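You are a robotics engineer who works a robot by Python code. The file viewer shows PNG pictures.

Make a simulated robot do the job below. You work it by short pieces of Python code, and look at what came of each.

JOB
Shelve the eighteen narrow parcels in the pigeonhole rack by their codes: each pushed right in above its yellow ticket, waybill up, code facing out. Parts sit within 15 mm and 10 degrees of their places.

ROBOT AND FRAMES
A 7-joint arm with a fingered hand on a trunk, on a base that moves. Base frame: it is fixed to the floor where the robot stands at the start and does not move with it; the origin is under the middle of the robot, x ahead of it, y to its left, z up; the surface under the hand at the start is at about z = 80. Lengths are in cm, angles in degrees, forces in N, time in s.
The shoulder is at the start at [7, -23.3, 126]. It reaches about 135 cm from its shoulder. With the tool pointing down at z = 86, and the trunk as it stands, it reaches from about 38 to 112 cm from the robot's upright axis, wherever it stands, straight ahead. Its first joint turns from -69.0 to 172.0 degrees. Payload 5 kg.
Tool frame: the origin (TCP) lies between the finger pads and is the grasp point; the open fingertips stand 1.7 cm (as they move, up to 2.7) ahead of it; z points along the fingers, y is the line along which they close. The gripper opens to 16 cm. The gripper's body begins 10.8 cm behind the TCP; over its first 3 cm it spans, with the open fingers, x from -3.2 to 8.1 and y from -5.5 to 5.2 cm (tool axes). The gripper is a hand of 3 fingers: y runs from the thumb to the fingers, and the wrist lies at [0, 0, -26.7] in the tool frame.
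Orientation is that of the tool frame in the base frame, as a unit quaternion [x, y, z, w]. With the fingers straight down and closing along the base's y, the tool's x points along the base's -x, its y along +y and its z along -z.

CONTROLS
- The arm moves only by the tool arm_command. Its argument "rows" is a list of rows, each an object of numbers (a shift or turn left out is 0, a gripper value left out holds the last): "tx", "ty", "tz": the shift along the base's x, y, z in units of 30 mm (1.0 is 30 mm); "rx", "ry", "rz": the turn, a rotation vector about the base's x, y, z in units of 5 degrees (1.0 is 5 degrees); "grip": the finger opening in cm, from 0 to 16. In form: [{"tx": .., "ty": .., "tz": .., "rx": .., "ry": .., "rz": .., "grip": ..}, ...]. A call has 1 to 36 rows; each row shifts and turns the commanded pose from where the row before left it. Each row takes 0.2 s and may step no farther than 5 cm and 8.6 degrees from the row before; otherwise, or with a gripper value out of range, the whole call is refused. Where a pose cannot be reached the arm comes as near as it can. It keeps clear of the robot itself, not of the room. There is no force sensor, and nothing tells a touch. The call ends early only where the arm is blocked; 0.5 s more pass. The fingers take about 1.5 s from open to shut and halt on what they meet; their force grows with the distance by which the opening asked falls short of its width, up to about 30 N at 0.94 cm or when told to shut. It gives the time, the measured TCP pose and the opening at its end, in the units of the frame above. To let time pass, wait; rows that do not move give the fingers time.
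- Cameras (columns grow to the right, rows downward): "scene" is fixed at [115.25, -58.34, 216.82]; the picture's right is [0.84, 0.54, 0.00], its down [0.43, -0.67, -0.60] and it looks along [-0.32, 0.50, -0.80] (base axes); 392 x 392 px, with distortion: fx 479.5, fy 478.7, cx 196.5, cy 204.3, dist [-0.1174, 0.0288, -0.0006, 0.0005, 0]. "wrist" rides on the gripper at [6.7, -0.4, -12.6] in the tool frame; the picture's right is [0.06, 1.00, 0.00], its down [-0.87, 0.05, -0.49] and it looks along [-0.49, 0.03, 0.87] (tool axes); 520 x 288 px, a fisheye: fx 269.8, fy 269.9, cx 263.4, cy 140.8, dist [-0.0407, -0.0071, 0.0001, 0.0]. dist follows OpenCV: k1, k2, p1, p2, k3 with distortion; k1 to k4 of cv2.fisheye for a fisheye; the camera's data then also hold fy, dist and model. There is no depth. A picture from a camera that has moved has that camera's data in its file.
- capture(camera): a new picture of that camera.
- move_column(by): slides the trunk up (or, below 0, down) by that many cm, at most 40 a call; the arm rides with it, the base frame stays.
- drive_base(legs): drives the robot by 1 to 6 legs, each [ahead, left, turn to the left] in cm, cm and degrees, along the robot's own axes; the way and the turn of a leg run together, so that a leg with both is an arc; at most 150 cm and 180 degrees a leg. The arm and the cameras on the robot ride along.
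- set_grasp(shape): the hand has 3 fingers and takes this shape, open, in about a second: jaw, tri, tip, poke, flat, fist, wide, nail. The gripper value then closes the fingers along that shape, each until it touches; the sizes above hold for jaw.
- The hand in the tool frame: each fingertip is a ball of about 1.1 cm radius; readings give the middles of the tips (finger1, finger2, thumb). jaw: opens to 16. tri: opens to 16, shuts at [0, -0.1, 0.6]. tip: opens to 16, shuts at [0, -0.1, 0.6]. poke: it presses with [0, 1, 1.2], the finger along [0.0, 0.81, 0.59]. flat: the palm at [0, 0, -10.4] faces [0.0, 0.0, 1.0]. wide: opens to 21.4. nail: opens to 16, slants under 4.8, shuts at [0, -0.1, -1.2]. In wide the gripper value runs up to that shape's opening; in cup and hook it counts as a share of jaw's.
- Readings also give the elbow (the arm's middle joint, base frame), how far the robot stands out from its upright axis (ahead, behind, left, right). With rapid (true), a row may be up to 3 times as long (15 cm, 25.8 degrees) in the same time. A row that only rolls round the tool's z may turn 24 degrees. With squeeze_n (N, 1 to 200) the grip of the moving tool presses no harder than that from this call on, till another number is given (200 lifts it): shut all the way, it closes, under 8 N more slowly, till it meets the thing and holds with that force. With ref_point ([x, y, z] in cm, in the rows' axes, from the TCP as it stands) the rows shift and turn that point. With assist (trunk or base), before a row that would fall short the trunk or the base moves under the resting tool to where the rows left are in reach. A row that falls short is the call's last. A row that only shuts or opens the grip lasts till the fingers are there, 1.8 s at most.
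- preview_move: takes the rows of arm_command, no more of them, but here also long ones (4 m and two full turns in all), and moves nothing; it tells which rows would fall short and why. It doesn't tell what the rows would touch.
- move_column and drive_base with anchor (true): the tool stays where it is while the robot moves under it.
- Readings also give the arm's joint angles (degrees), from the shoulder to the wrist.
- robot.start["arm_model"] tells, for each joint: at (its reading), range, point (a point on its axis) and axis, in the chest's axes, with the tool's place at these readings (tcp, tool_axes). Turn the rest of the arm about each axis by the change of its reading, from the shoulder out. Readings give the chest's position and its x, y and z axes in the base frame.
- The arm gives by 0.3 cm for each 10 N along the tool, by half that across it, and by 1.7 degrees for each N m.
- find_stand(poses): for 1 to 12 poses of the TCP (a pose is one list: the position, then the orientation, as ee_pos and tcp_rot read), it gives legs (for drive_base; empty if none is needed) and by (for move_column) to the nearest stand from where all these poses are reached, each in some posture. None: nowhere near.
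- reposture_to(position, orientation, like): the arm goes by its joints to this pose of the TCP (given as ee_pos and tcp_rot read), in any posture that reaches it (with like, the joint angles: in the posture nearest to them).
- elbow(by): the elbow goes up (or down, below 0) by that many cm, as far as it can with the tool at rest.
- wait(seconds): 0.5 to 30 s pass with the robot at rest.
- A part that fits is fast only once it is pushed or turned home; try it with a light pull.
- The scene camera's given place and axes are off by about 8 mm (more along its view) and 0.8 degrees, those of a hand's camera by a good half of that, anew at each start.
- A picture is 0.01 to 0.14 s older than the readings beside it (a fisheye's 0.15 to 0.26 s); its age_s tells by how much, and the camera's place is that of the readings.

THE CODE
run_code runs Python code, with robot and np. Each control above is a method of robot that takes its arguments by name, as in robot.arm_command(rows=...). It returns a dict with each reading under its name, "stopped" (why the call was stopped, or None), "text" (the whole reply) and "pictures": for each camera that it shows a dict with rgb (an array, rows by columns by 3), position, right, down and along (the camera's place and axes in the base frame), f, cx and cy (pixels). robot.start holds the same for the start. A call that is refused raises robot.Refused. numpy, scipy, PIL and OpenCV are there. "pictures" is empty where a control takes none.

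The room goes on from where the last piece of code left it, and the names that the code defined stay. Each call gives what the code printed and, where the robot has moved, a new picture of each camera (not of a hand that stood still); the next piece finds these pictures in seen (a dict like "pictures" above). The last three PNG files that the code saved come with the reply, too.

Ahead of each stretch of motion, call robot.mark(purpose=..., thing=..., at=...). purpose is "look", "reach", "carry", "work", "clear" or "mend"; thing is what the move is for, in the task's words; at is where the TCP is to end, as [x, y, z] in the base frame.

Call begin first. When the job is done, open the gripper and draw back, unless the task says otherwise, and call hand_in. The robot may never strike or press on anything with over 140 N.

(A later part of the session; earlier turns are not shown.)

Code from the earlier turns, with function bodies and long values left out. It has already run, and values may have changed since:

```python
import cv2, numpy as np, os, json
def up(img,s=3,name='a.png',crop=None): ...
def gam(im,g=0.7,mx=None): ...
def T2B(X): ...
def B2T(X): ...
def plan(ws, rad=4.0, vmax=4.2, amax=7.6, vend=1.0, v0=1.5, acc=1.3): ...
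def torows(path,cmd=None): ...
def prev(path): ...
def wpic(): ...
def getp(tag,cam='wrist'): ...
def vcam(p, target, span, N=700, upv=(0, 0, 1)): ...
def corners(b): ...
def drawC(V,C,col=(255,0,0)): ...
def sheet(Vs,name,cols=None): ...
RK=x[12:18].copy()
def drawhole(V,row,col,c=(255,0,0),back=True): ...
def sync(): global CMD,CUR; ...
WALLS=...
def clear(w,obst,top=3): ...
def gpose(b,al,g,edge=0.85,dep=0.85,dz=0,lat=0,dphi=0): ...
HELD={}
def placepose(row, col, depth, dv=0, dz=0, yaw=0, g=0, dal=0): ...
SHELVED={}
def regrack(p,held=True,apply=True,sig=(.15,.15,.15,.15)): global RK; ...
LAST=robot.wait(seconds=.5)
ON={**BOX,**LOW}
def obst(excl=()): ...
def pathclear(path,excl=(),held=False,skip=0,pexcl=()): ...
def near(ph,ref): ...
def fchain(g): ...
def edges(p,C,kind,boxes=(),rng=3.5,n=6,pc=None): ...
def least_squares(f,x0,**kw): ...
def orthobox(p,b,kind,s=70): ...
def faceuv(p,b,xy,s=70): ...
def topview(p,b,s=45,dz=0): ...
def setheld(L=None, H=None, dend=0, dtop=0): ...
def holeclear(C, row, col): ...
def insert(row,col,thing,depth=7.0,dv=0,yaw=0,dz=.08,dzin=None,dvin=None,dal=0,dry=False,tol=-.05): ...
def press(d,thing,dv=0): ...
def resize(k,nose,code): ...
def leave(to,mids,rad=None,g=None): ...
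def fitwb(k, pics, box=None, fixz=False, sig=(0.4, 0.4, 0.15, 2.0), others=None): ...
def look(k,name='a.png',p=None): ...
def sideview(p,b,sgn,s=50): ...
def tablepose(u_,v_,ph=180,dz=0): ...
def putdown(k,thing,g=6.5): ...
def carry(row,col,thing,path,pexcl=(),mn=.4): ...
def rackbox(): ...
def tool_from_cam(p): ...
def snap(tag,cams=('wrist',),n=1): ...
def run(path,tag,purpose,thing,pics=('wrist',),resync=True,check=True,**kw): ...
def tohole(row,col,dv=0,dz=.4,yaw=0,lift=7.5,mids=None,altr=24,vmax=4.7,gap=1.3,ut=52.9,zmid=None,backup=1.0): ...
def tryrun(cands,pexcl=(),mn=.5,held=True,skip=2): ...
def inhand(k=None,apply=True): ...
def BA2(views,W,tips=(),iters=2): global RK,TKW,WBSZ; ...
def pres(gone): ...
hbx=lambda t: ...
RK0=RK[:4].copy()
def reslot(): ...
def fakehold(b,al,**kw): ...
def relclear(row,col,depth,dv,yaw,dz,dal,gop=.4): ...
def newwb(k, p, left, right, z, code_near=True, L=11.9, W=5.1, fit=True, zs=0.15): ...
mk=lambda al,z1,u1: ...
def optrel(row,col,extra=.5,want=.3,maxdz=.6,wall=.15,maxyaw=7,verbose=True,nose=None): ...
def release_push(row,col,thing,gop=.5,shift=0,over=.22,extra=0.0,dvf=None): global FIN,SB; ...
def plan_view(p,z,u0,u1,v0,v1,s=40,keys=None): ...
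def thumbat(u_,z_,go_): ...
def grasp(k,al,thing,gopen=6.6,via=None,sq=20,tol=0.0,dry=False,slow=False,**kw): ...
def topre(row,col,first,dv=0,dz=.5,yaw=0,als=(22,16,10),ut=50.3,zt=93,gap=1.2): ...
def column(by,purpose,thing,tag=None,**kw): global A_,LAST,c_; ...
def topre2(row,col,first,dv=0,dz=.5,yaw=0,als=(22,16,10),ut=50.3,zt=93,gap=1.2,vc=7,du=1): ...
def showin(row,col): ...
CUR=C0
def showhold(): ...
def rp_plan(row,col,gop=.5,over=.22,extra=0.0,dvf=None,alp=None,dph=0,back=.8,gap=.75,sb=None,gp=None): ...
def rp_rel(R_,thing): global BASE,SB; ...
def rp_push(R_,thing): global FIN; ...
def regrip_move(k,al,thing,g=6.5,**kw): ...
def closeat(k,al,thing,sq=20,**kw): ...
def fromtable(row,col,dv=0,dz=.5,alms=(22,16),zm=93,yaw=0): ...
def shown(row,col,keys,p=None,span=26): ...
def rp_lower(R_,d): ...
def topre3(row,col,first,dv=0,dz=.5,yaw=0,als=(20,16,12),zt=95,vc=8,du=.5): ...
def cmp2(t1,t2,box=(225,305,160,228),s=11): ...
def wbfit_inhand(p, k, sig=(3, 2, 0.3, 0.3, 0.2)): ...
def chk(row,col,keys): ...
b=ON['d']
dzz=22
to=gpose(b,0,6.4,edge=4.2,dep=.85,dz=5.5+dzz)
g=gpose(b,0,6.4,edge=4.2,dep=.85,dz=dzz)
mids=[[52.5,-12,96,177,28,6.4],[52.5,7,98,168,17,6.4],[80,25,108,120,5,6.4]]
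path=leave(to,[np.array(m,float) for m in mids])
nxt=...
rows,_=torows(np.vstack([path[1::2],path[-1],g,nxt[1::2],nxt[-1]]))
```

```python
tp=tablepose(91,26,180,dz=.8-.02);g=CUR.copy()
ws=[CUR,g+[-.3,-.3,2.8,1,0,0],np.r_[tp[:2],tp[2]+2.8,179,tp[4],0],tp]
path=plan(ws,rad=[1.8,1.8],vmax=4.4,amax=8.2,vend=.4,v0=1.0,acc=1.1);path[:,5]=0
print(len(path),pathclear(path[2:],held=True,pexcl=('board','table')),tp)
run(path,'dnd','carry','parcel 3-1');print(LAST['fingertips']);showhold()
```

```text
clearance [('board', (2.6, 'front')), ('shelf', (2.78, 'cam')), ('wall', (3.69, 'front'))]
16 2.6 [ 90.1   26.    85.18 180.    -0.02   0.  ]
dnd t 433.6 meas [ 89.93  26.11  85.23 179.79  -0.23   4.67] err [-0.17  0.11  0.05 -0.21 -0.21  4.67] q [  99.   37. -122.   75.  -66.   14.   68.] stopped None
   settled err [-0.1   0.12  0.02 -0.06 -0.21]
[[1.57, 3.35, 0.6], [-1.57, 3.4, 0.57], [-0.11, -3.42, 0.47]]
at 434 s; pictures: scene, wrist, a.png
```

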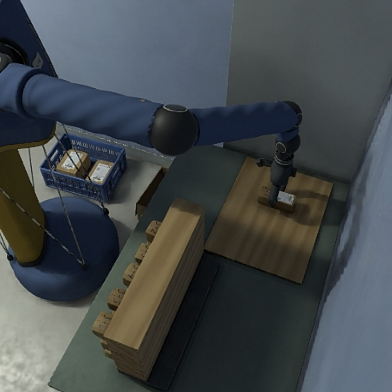

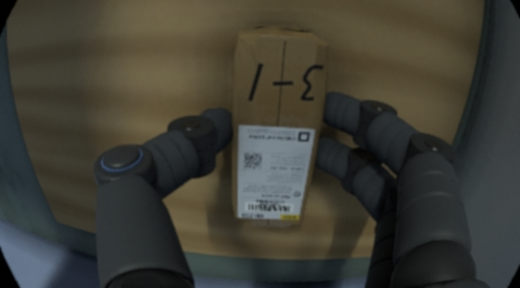

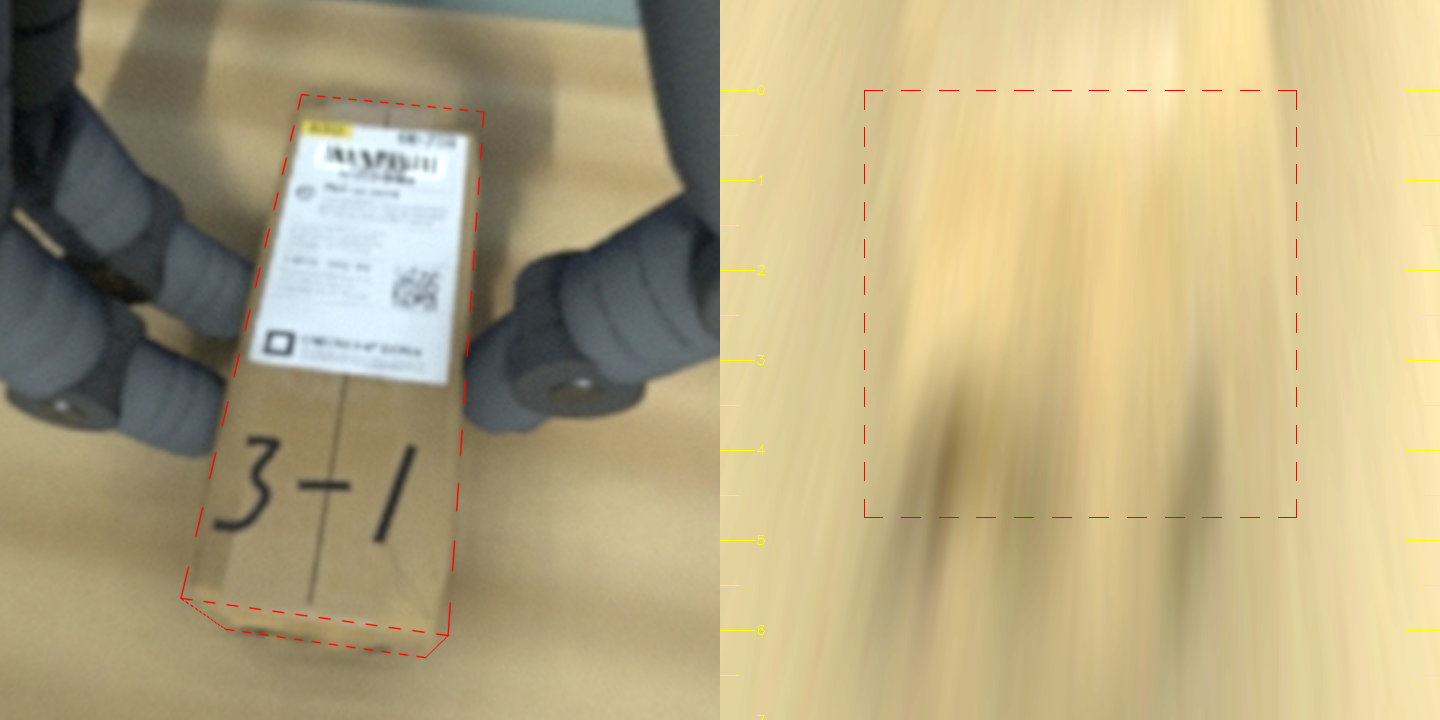

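```python
t6=WALLS['table'][6];WALLS['table'][6]=80.9
try: regrip_move('d',14,'parcel 3-1',g=6.2,edge=.85,dep=.85)
finally: WALLS['table'][6]=t6
```

```text
[ 90.89  26.12 179.94  12.85   4.81  80.9   85.6 ]
clearance [('d', (-0.86, 'front'))]
5 -0.86 (0.69, 'd', 'front')
rgd t 435.9 meas [ 86.55  25.99  85.09 179.91  14.22   6.17] err [-0.07 -0.14  0.12 -0.04  0.22 -0.03] q [ 101.   41. -122.   92.  -62.   -7.   79.] stopped None
   settled err [ 0.05 -0.2   0.09 -0.01  0.31]
waybill d shift [-0.08 -0.06  0.04 -0.15] sd [0.07 0.01 0.05 0.38] n 32 med 0.16
[ 90.81  26.06 179.8   12.85   4.81  80.9   85.64] grip target [ 86.55  26.08  85.01 179.8   14.     6.2 ] [ 86.67  25.92  85.06 179.93  14.31   6.2 ]
at 436 s; pictures: scene, wrist, a.png
```

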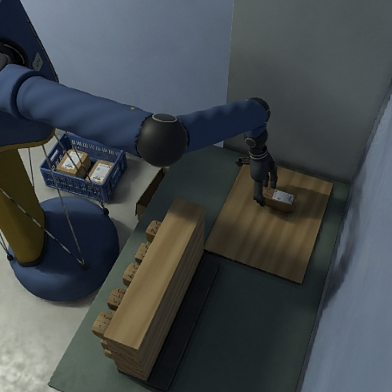

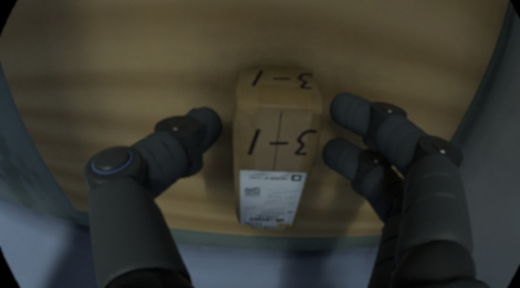

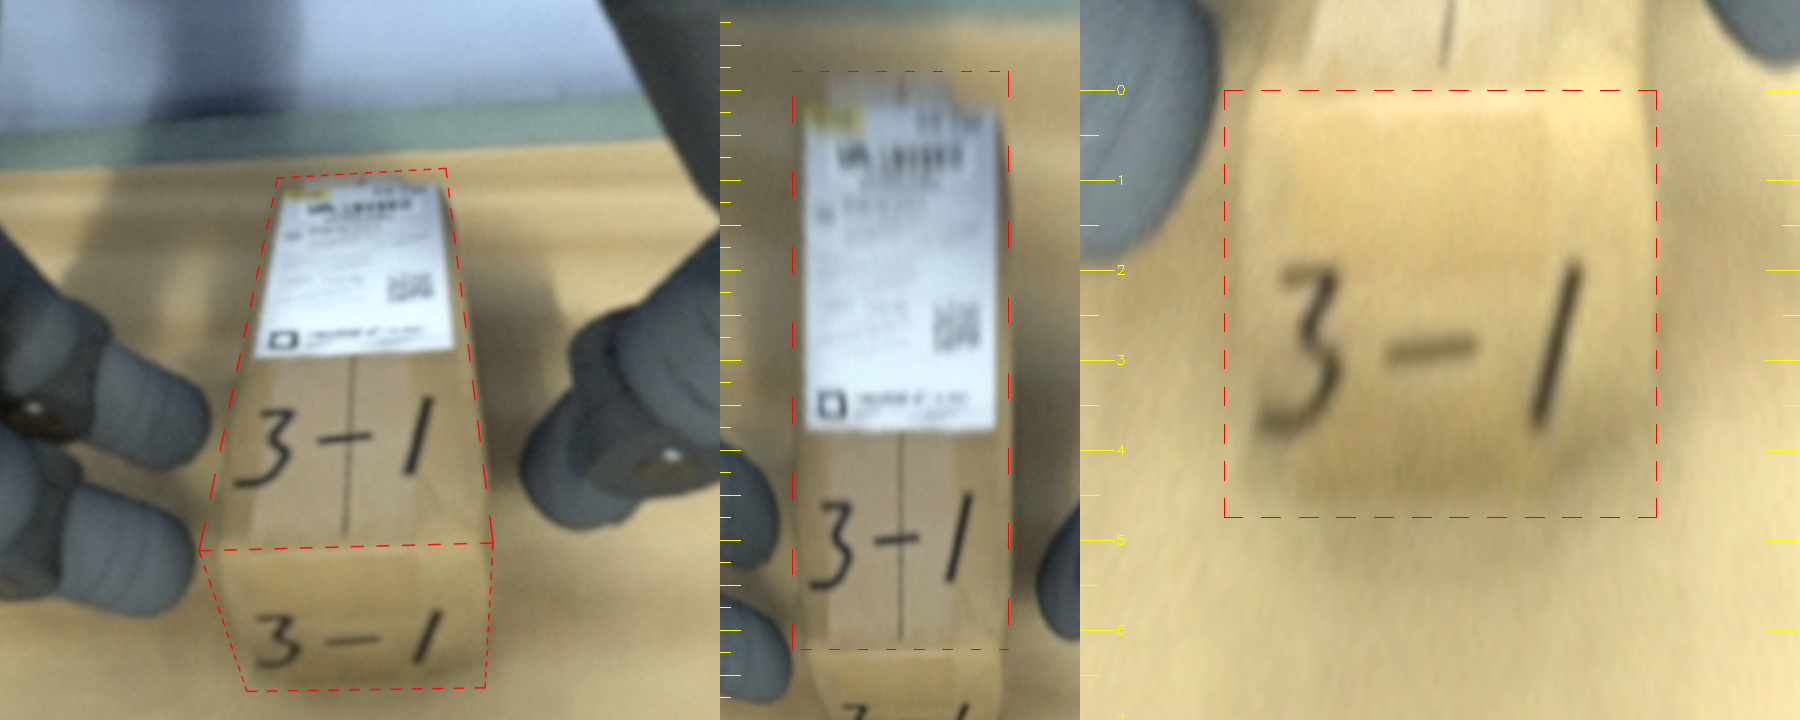

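```python
closeat('d',14,'parcel 3-1',edge=.85,dep=.88);showhold()
column(21.5,'carry','parcel 3-1')
HELD['W']=4.85
g=CUR.copy();pre=placepose(3,1,-1.2,.2,.5,-2);pre[3]=near(pre[3],180);print(pre)
cands=[]
for u1,alm,zm in ((52.0,13,104.5),(52,10,103.5),(52.3,8,102)):
    ws=[CUR,[66,20,105,180,13,0],[u1+.5,9,zm,180,alm,0],[u1,pre[1]+.3,pre[2],pre[3],pre[4]-1,0],pre]
    cands.append(plan(ws,rad=[9,7,1.5],vmax=4.5,amax=7.6))
path=tryrun(cands,mn=1.1,skip=1);print(len(path))
```

```text
hd t 437.2 meas [ 86.44  26.22  84.93 180.1   13.62   4.69] err [-0.11  0.14 -0.05  0.3  -0.38  4.69] q [ 101.   41. -122.   92.  -62.   -7.   79.] stopped None
   settled err [-0.09  0.09 -0.07  0.19 -0.38]
[[1.41, 3.4, 0.61], [-1.53, 3.33, 0.66], [-0.02, -3.41, 0.39]]
{'k': 'd', 'al': np.float64(13.61674819969847), 'ax': np.float64(4.354181534682963), 'lat': 0.0, 'dz': np.float64(-4.00917049207483), 'L': np.float64(12.85), 'W': 4.74, 'H': np.float64(4.742720417452915), 'pitch': 0.0, 'dphi': 0.0} lat before 0.09944426665408033
t 440.1 None [-9.62, 13.85, 154.14] [ 101.   41. -123.   92.  -62.   -6.   79.]
[ 86.56  26.13 106.34 180.09  13.49   0.  ]
[ 53.36  -7.18 105.48 178.33  13.62   0.  ]
clearance [('rack', (1.11, 'parcel')), ('3-2', (1.63, 'parcel')), ('2-1', (3.96, 'parcel')), ('2-2', (4.26, 'parcel'))]
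15 every row is in reach
fingertips at the last pose, as now bent (base frame): [[51.7, 7.0, 104.7], [54.6, 7.5, 105.4], [54.3, 0.5, 105.3]]
15
at 440 s; pictures: scene, wrist, a.png
```

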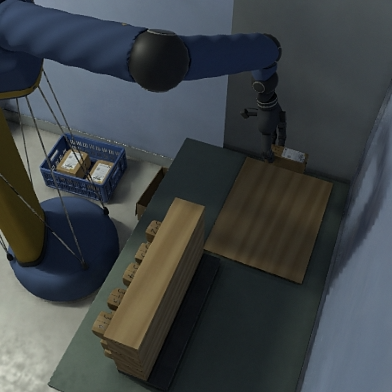

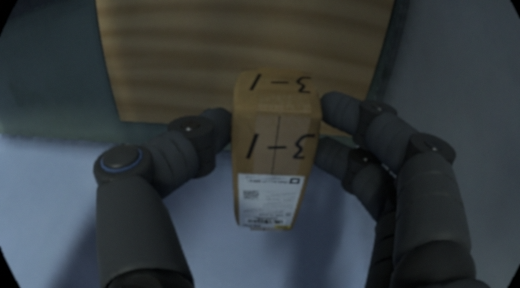

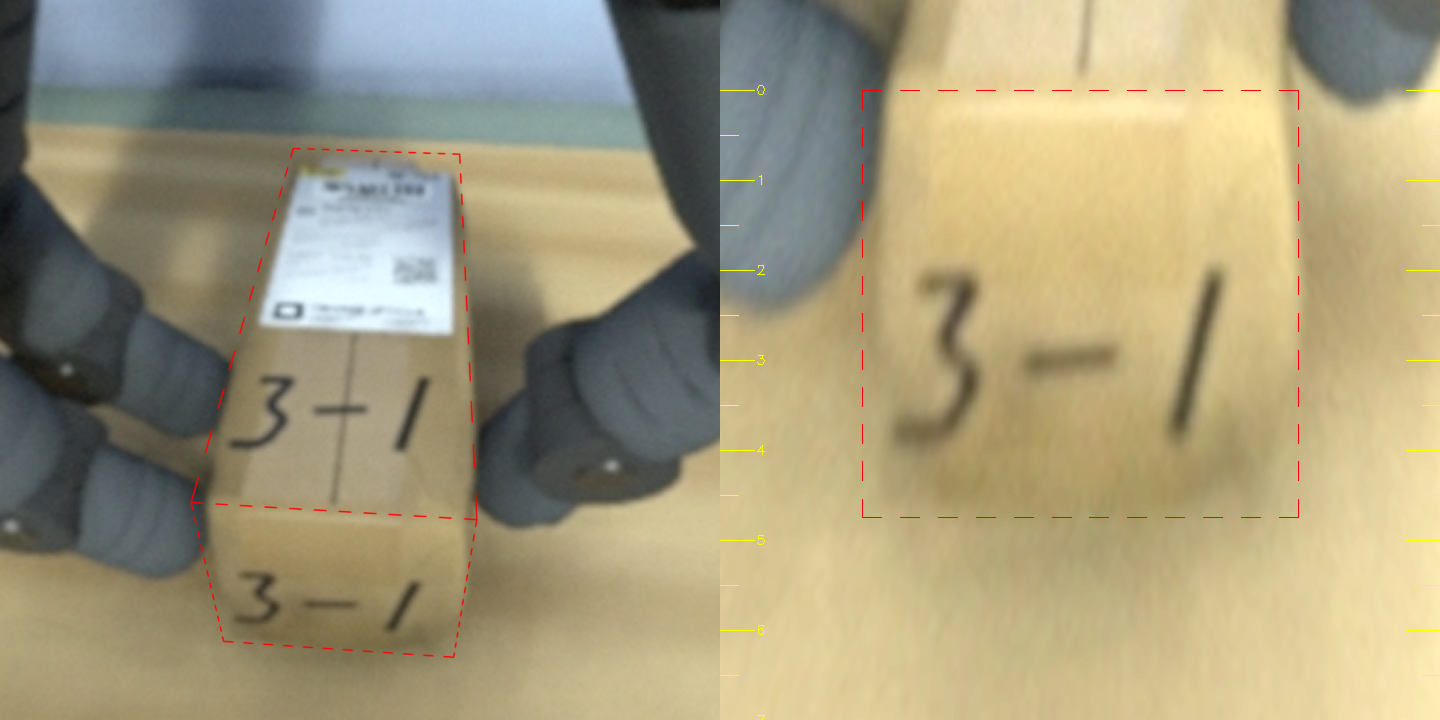

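```python
carry(3,1,'parcel 3-1',path);H1=dict(HELD);inhand();rackbox();reslot();chk(3,1,('3-2',));print(HELD)
sheet([cv2.resize(gam(getp(t)['rgb'][168:236,228:313][::-1,::-1]),None,fx=10,fy=10,interpolation=cv2.INTER_CUBIC) for t in ('hd','pid')],'c.png')
```

```text
15 rows
clearance [('rack', (1.11, 'parcel')), ('3-2', (1.63, 'parcel')), ('2-1', (3.96, 'parcel')), ('2-2', (4.26, 'parcel'))]
pid t 443.6 meas [ 53.27  -7.06 105.76 178.26  13.61   4.68] err [-0.09  0.12  0.28 -0.07 -0.    4.68] q [ 105.   88. -129.  141.  -72.  -32.   81.] stopped None
   settled err [ 0.01 -0.07  0.24 -0.17 -0.05]
[[1.41, 3.4, 0.61], [-1.53, 3.33, 0.66], [-0.02, -3.41, 0.39]]
too few tickets 0
at grip: waybill along/lat/z/yaw [ 0.11 -0.09 -0.17  0.05] size [6.6 4.2] edges [8 8 2 8]
since grip: nose-down, yaw, dx,dy,dz [-0.95 -0.05  0.04  0.05 -0.04] edges [8 8 7 8]
in hand: yaw -0.2 lat at TCP 0.05 waybill centre [6.25 0.03 0.63] model top 0.73 model centre 6.33
{'k': 'd', 'al': np.float64(13.61674819969847), 'ax': np.float64(4.281229334442015), 'lat': np.float64(-0.039235438656933935), 'dz': np.float64(-4.216792395261454), 'L': np.float64(12.85), 'W': 4.85, 'H': np.float64(4.742720417452915), 'pitch': np.float64(-0.9522627945305177), 'dphi': np.float64(-0.2013496453642226)}
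at 444 s; pictures: scene, wrist, a.png, b.png, c.png
```

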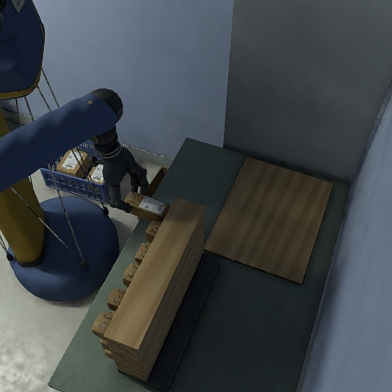

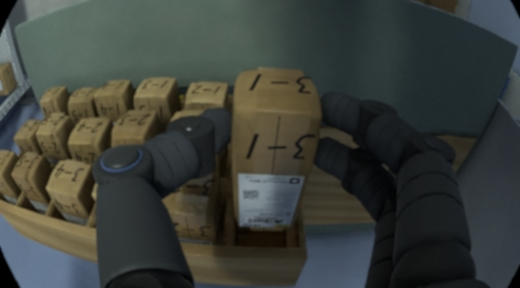

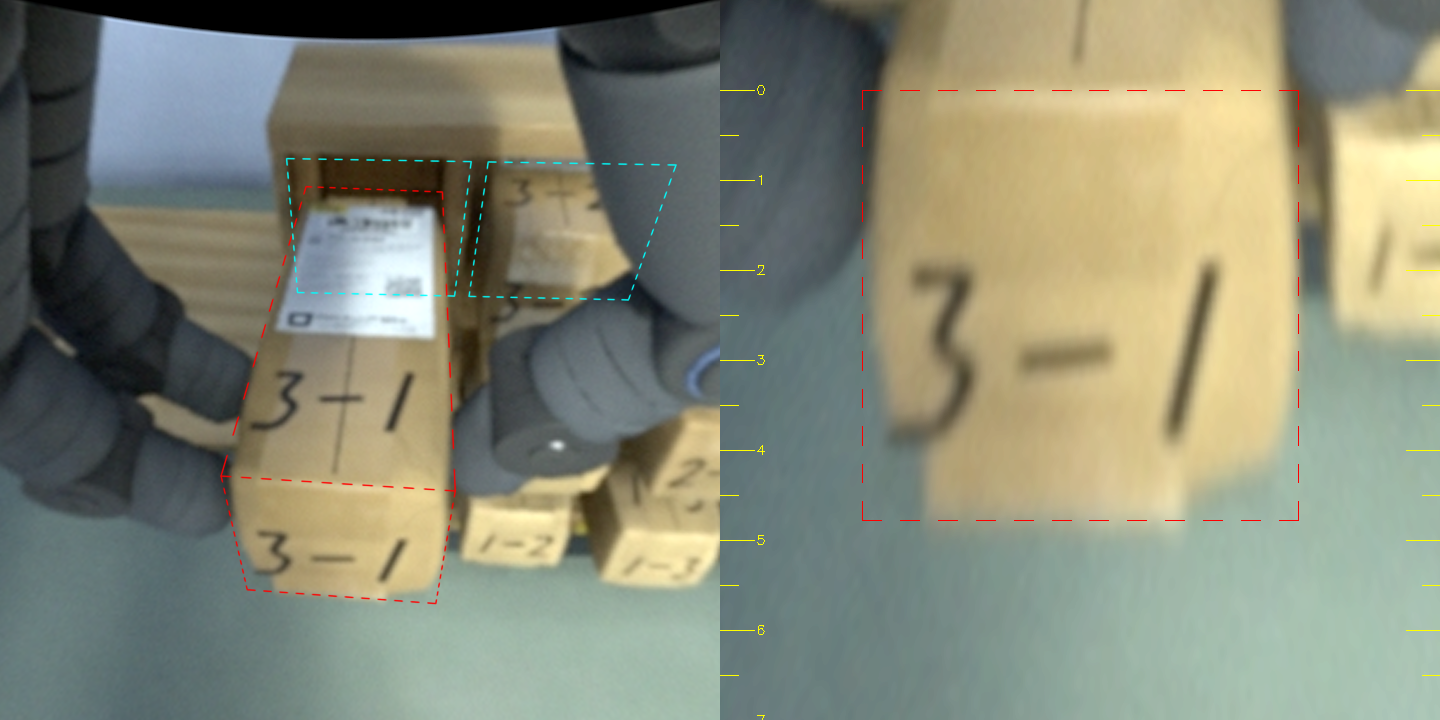

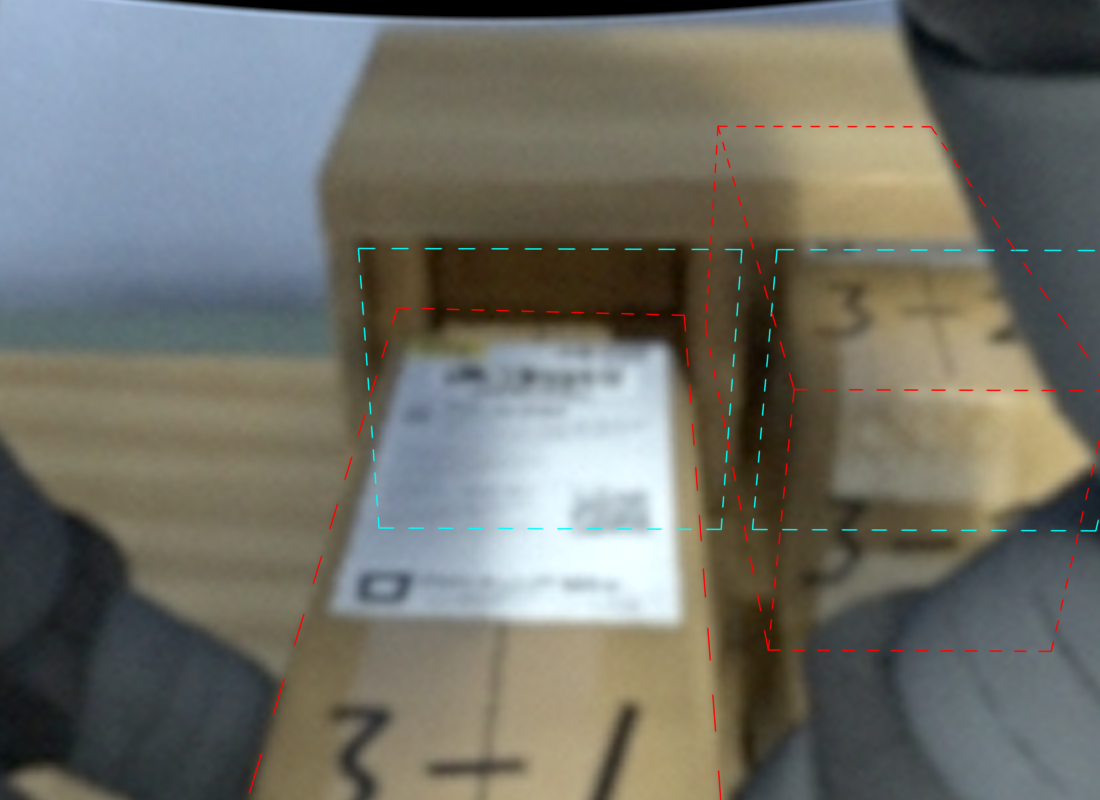

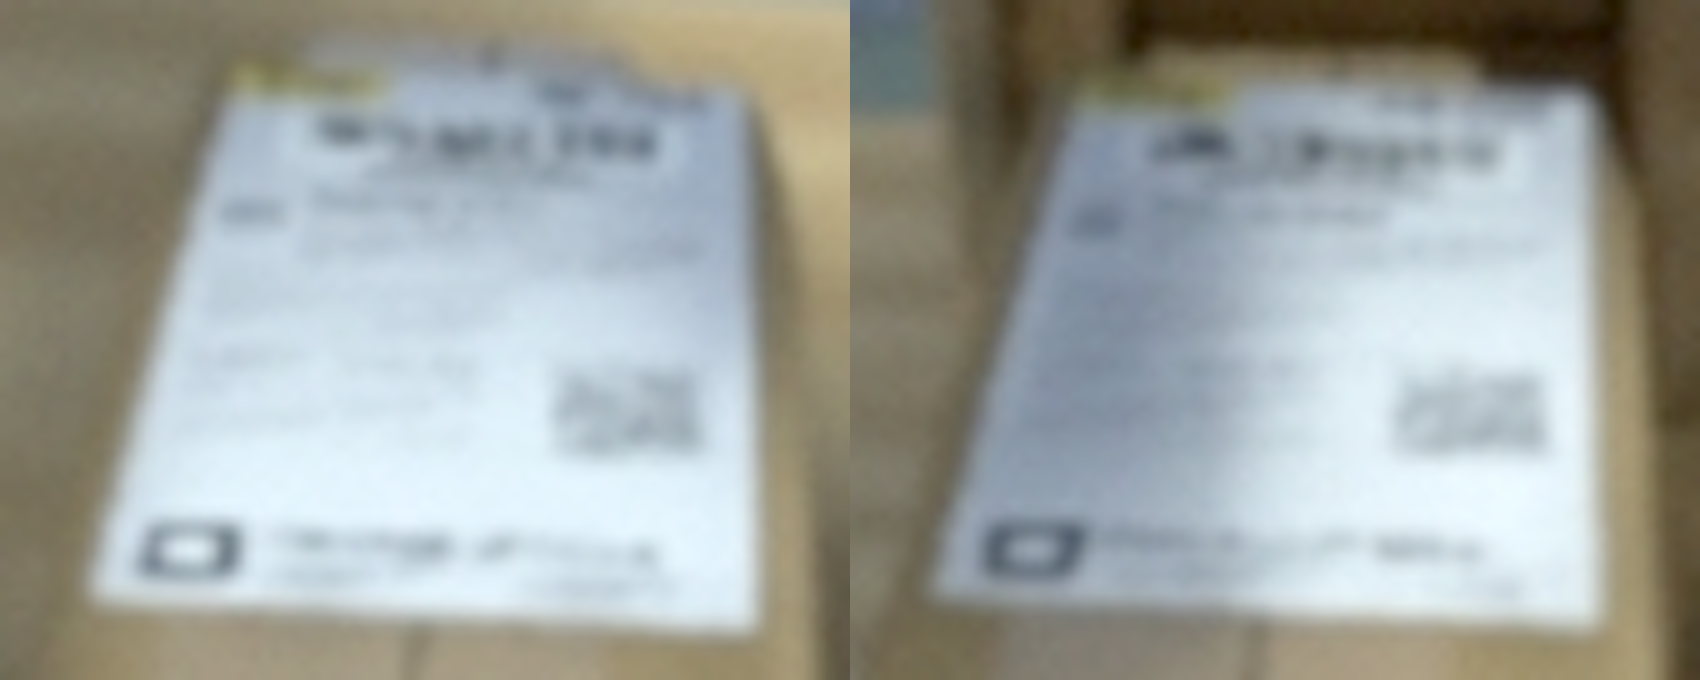

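```python
HELD.update(pitch=.9,dz=-4.13,ax=4.3,H=4.75);RK[2]+=.2;rackbox();reslot();chk(3,1,('3-2',))
for ex in (.5,): optrel(3,1,extra=ex,wall=.22,want=.33)
o=optrel(3,1,extra=.28,wall=.22,want=.33);o['dz']=max(o['dz'],.15)
p=insert(3,1,'parcel 3-1',dry=True,**o);prev(p)
```

```text
3-1 depth 6.92 dv,yaw,dz,dal [ 0.77 -7.    0.05  0.49] nose -0.26 clear {'3-2': 0.09, 'rack': 0.82} gaps [0.17 0.87 0.05 1.15]
3-1 depth 6.71 dv,yaw,dz,dal [ 0.7  -7.    0.06  0.49] nose -0.32 clear {'3-2': 0.26} gaps [0.21 0.83 0.06 1.15]
hole gaps L,R,floor,ceil [0.21 0.83 0.15 0.71]
clearance [('3-2', (0.33, 'thumb')), ('rack', (0.98, 'front')), ('2-2', (3.83, 'parcel')), ('2-1', (4.0, 'parcel'))]
open [(0.25, '3-2', 'thumb'), (1.01, 'rack', 'front'), (3.23, 'rack', 'thumb'), (3.88, 'rack', 'rear')]
7 rows: every row is in reach
fingertips at the last pose, as now bent (base frame): [[59.7, 9.4, 104.4], [62.5, 9.6, 105.2], [61.7, 2.7, 105.0]]
at 444 s; pictures: scene, wrist, b.png
```

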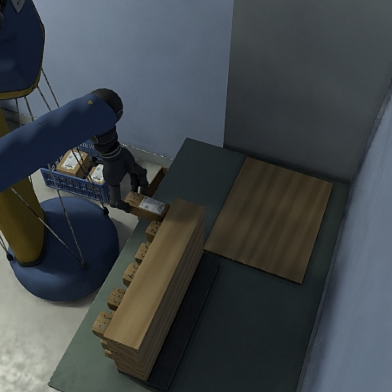

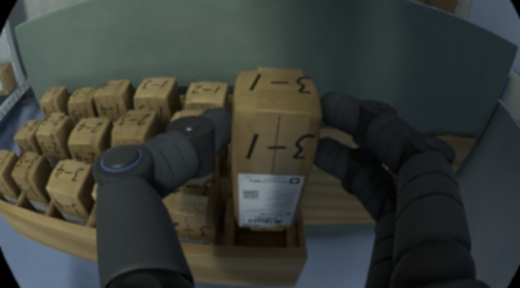

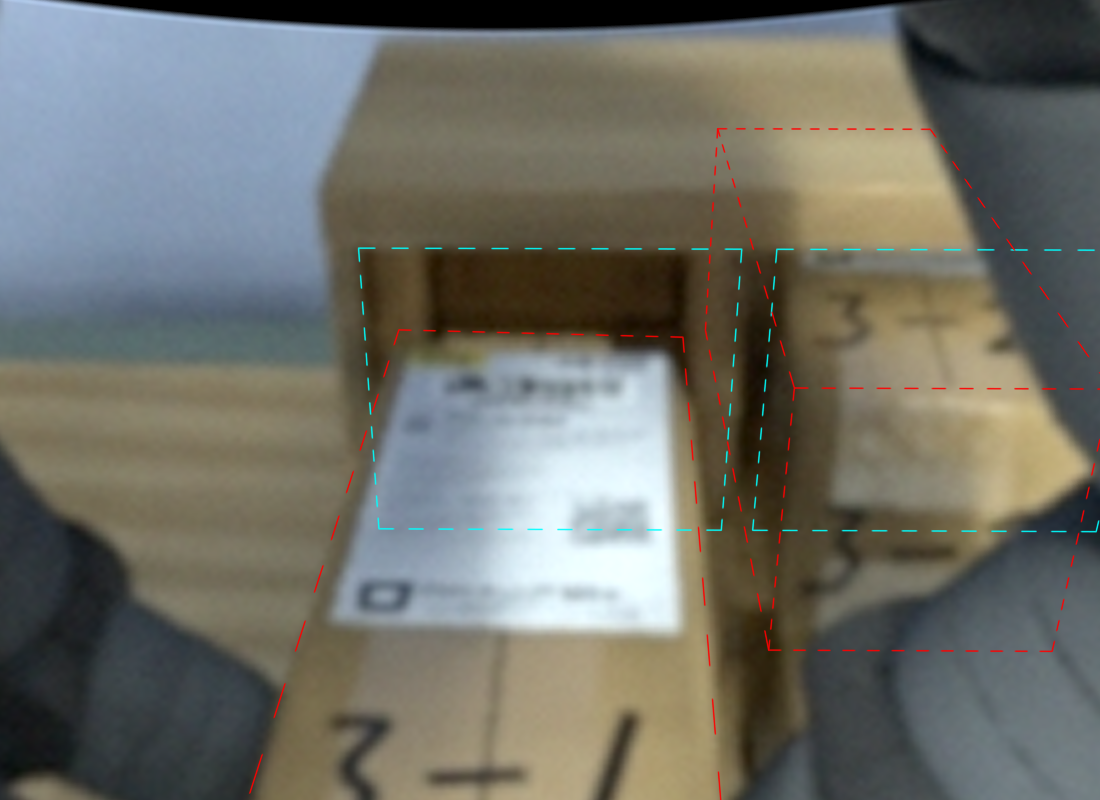

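```python
insert(3,1,'parcel 3-1',**o);showin(3,1)
for dph in (0,-4):
    R_=rp_plan(3,1,dph=dph,dvf=0,gop=.45,back=1.1,gap=1.0);rows,_=torows(np.vstack([R_['p1'],R_['p2']]));print(robot.preview_move(rows=rows)['text'][:150])
```

```text
hole gaps L,R,floor,ceil [0.21 0.83 0.15 0.71]
clearance [('3-2', (0.33, 'thumb')), ('rack', (0.98, 'front')), ('2-2', (3.83, 'parcel')), ('2-1', (4.0, 'parcel'))]
open [(0.25, '3-2', 'thumb'), (1.01, 'rack', 'front'), (3.23, 'rack', 'thumb'), (3.88, 'rack', 'rear')]
ind t 445.2 meas [ 61.24  -6.59 105.42 173.47  15.29   4.68] err [-0.06  0.02  0.01 -0.06  0.28  4.68] q [  98.   83. -120.  133.  -72.  -29.   82.] stopped None
   settled err [-0.08 -0.05 -0.02 -0.04  0.41]
depth 6.56 yaw -7.0 final dv 0 back (0.21, 'own', 'thumb') push (2.18, '3-2', 'thumb') 8 6
every row is in reach
fingertips at the last pose, as now bent (base frame): [[57.4, 3.9, 102.7], [60.3, 4.4, 103.5], [60.2, -2.5, 103.3]]
depth 6.56 yaw -7.0 final dv 0 back (0.21, 'own', 'thumb') push (2.69, '3-2', 'thumb') 8 6
every row is in reach
fingertips at the last pose, as now bent (base frame): [[57.4, 4.1, 102.7], [60.2, 4.4, 103.5], [59.7, -2.4, 103.3]]
at 445 s; pictures: scene, wrist, a.png
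```

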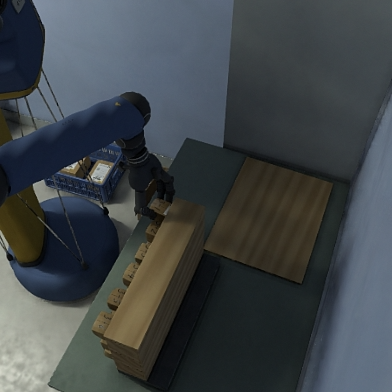

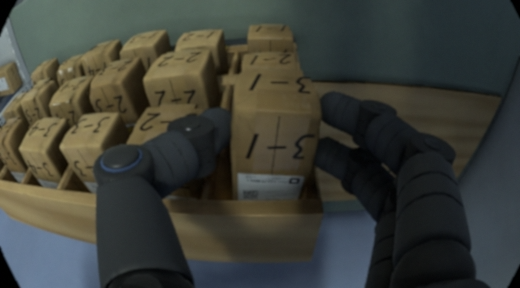

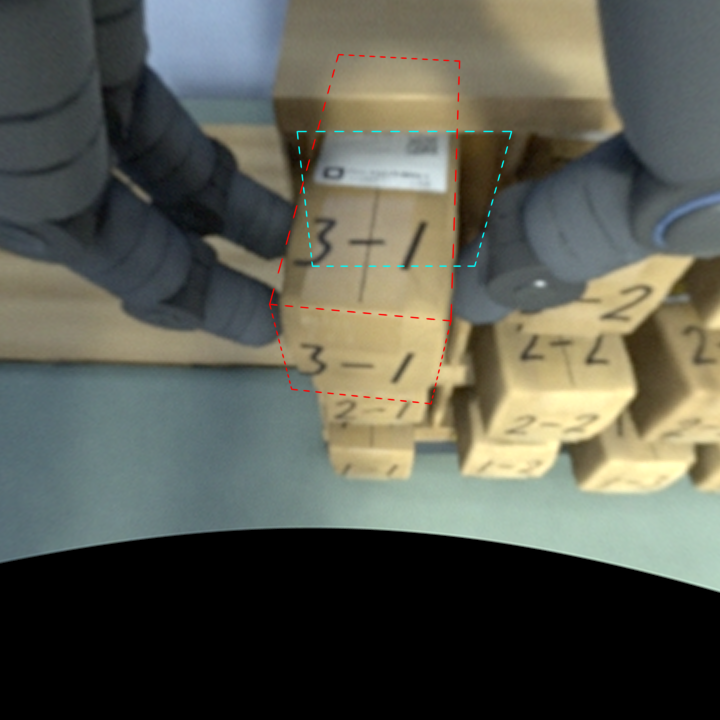

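```python
R_=rp_plan(3,1,dph=-2,dvf=-.1,gop=.5,back=1.35,gap=1.25);rp_rel(R_,'parcel 3-1')
p=wpic();C=corners(R_['sb']);V=vcam(p,C[[0,1,4,5]].mean(0),20,900);drawC(V,C);drawhole(V,3,1,(0,255,255),False);sheet([V['rgb']],'a.png')
```

```text
depth 6.56 yaw -7.0 final dv -0.1 back (0.23, 'own', 'thumb') push (2.44, '3-2', 'thumb') 8 6
reld t 448.1 meas [ 54.9   -9.93 103.65 178.47  15.33   5.29] err [-0.18  0.11 -0.08  0.14  0.32 -0.06] q [  94.   91. -120.  138.  -68.  -34.   72.] stopped None
   settled err [-0.07  0.14  0.05  0.18  0.33]
at 448 s; pictures: scene, wrist, a.png
```

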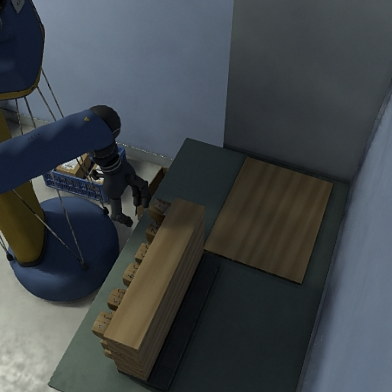

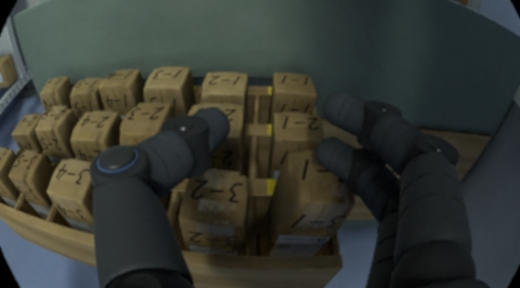

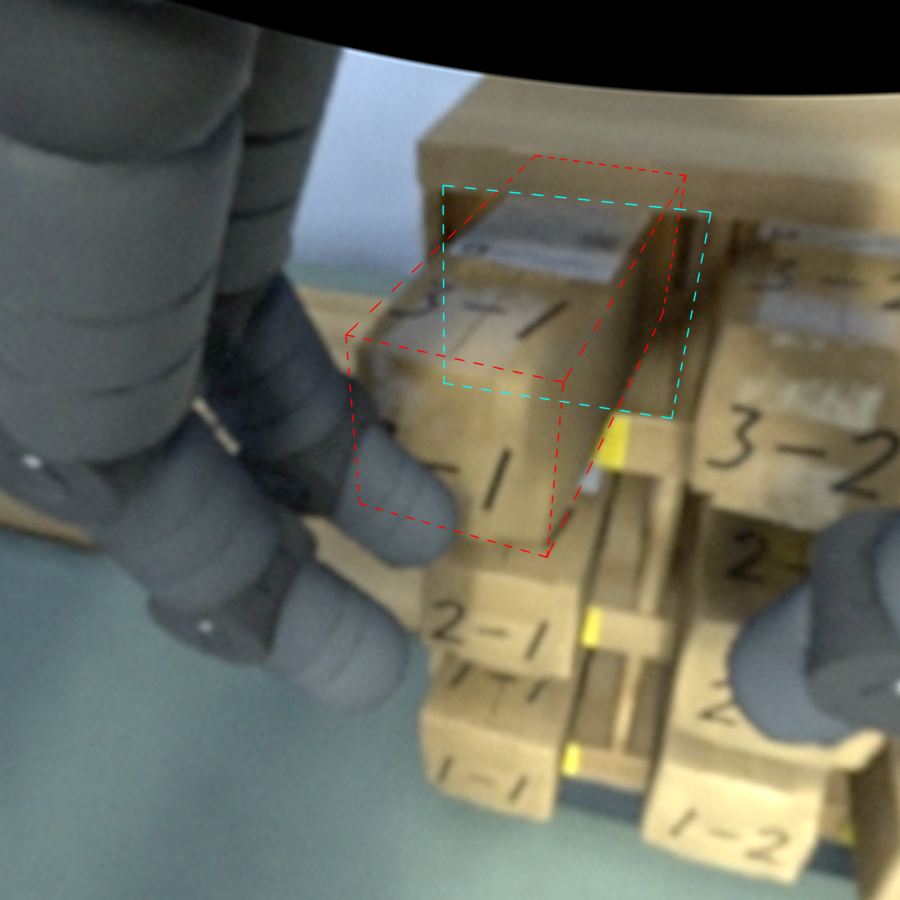

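```python
rp_push(R_,'parcel 3-1')
```

```text
pud t 449.8 meas [ 58.11 -11.37 103.62 178.57  15.2    5.3 ] err [-0.19  0.07 -0.11  0.24  0.2  -0.05] q [  94.   92. -118.  134.  -67.  -32.   68.] stopped None
   settled err [-0.1   0.16 -0.01  0.33  0.4 ]
give [-0.02  0.02 -0.06  0.15  0.06] [[1.47, 3.77, 0.6], [-1.5, 3.68, 0.59], [-0.01, -3.81, 0.45]]
at 450 s; pictures: scene, wrist, a.png
```

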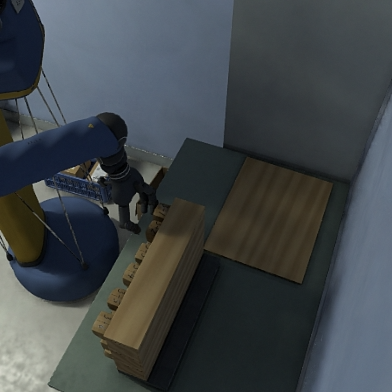

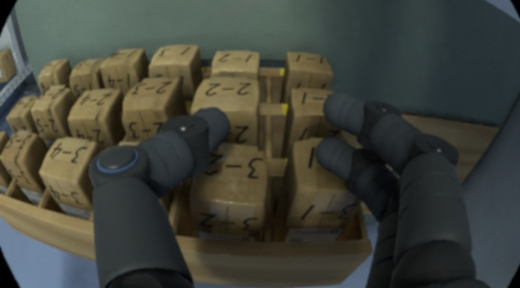

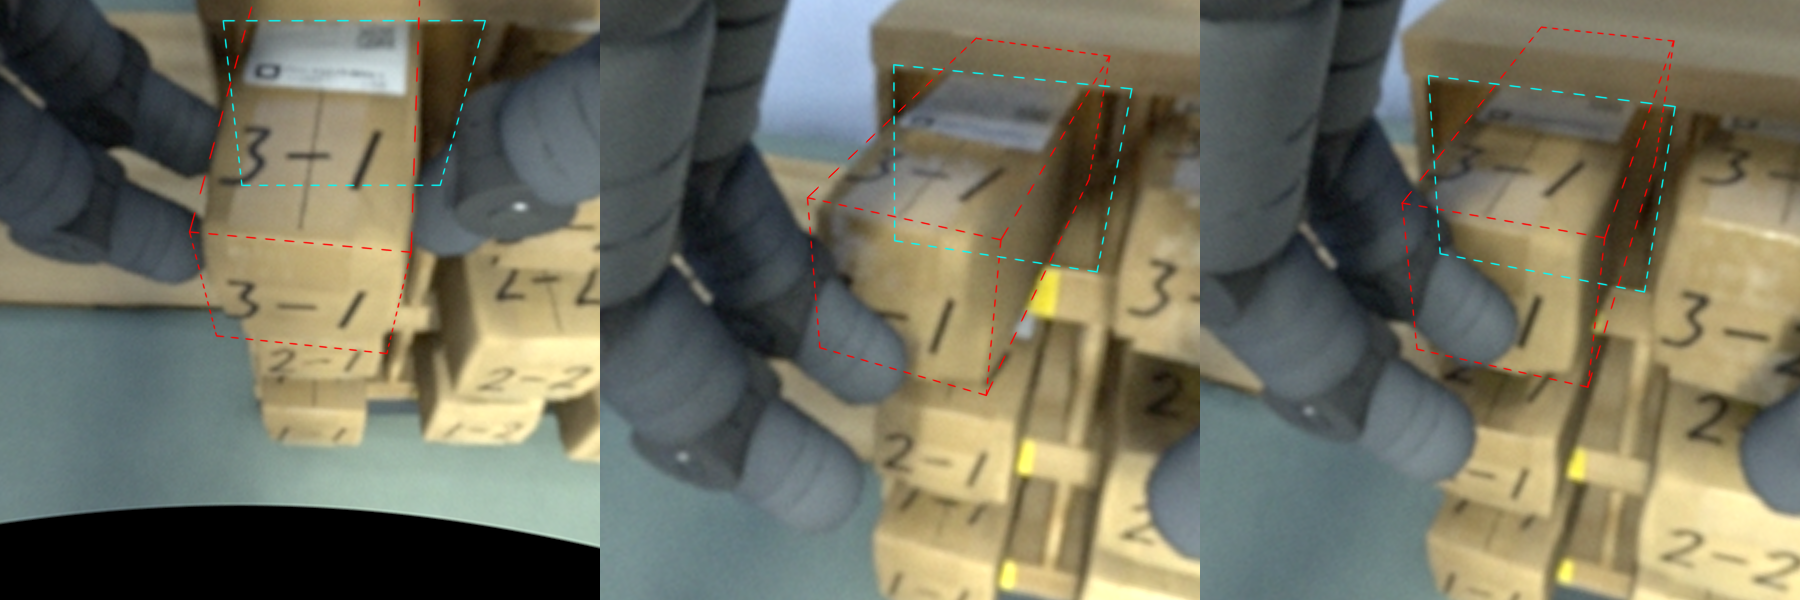

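```python
e=press(.25,'parcel 3-1');print(e,BASE,LAST['fingertips'])
```

```text
pud t 450.3 meas [ 58.19 -11.4  103.54 178.69  15.2    5.27] err [-0.36  0.04 -0.19  0.35  0.19 -0.08] q [  94.   92. -118.  134.  -67.  -31.   67.] stopped None
   settled err [-0.31 -0.04 -0.07  0.49  0.21]
short by 0.31 yaw give 0.49
[-0.31 -0.04 -0.07  0.49  0.21 -5.35] [-0.07  0.14  0.05  0.18  0.33] [[1.47, 3.77, 0.6], [-1.49, 3.65, 0.66], [-0.01, -3.81, 0.45]]
at 450 s; pictures: scene, wrist
```

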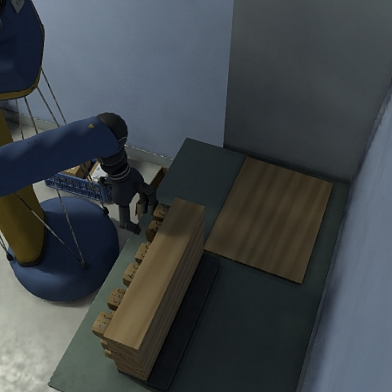

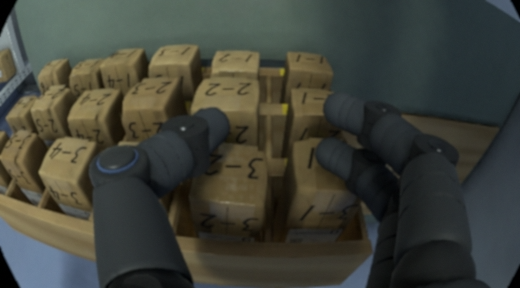

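```python
RK[:4]=RK0;rackbox();reslot();sync()
best=None
for end in ([46,-26,97,180,40,16],[48,-26,96,180,38,16],[47,-27,95,180,32,16],[49,-27,95,180,32,16]):
    a=CUR.copy();a[0]-=3.5;a[2]+=.1
    path=plan([CUR,a,[51.5,-18,101,180,24,10],end],rad=[1.5,5],vmax=4,amax=7)
    c=pathclear(path[1:]);rows,_=torows(path);t=robot.preview_move(rows=rows)['text'];print(end,len(rows),t[:160].split('\n')[0])
    if 'every row' in t and best is None: best=path
```

```text
clearance [('3-1', (1.75, 'front')), ('3-2', (4.15, 'front')), ('2-2', (6.84, 'front'))]
[46, -26, 97, 180, 40, 16] 8 every row is in reach
clearance [('3-1', (1.72, 'front')), ('3-2', (4.15, 'front')), ('2-2', (6.83, 'front'))]
[48, -26, 96, 180, 38, 16] 8 every row is in reach
clearance [('3-1', (1.81, 'front')), ('3-2', (4.17, 'front')), ('2-2', (6.84, 'front'))]
[47, -27, 95, 180, 32, 16] 8 every row is in reach
clearance [('3-1', (1.78, 'front')), ('3-2', (4.16, 'front')), ('2-2', (6.82, 'front'))]
[49, -27, 95, 180, 32, 16] 8 every row is in reach
at 450 s; pictures: scene, wrist
```

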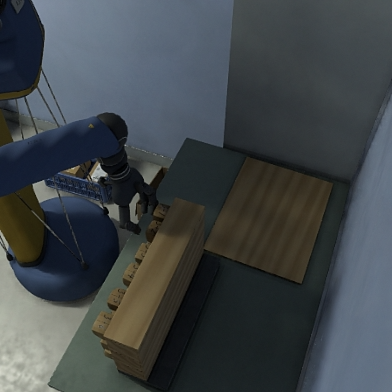

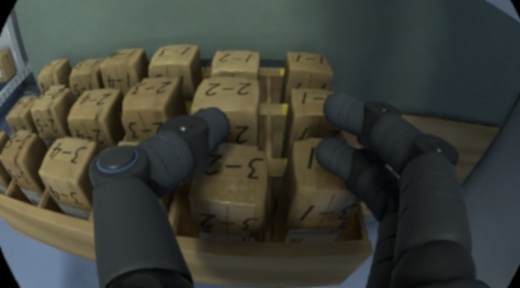

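```python
end=[44.5,-26,98.5,180,41,16];a=CUR.copy();a[0]-=3.5;a[2]+=.1
path=plan([CUR,a,[51,-18,101.5,180,24,10],end],rad=[1.5,5],vmax=4,amax=7)
rows,_=torows(path);t=robot.preview_move(rows=rows)['text'];print(t[:100],pathclear(path[1:]))
if 'every row' not in t: path=best
run(np.vstack([path,path[-1],path[-1]]),'final','clear','the pigeonhole rack',pics=('scene','wrist'))
p=wpic();up(gam(p['rgb'][::-1,::-1]),3,'w.png')
regrack(p,held=False);reslot()
V=vcam(p,T2B([61.5,-26,95.5]),52,1600);V0=V['rgb'].copy()
for k,b in SHELVED.items():
    C=corners(b);drawC(V,C[[0,1,1,0,4,5,5,4]])
sheet([V['rgb'][330:1250]],'a.png')
```

```text
clearance [('3-1', (1.78, 'front')), ('3-2', (4.18, 'front')), ('2-2', (7.12, 'front'))]
every row is in reach
fingertips at the last pose, as now bent (base frame): [[47.6, -12.7, 97.1], [ 1.78
final t 454.4 meas [ 44.71 -25.82  98.51 179.66  41.11  15.96] err [ 0.21  0.18  0.01 -0.34  0.11 -0.04] q [  62.  107. -148.  138.   48.  -41.  -18.] stopped None
   settled err [ 0.24  0.12  0.13 -0.31  0.22]
rack shift [0.01 0.03 0.03 0.01 0.3 ] sd [0.07 0.02 0.03 0.14] n 6 med 0.22 -> [ 65.45 -25.98  83.96   0.35]
at 454 s; pictures: scene, wrist, w.png, a.png
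```

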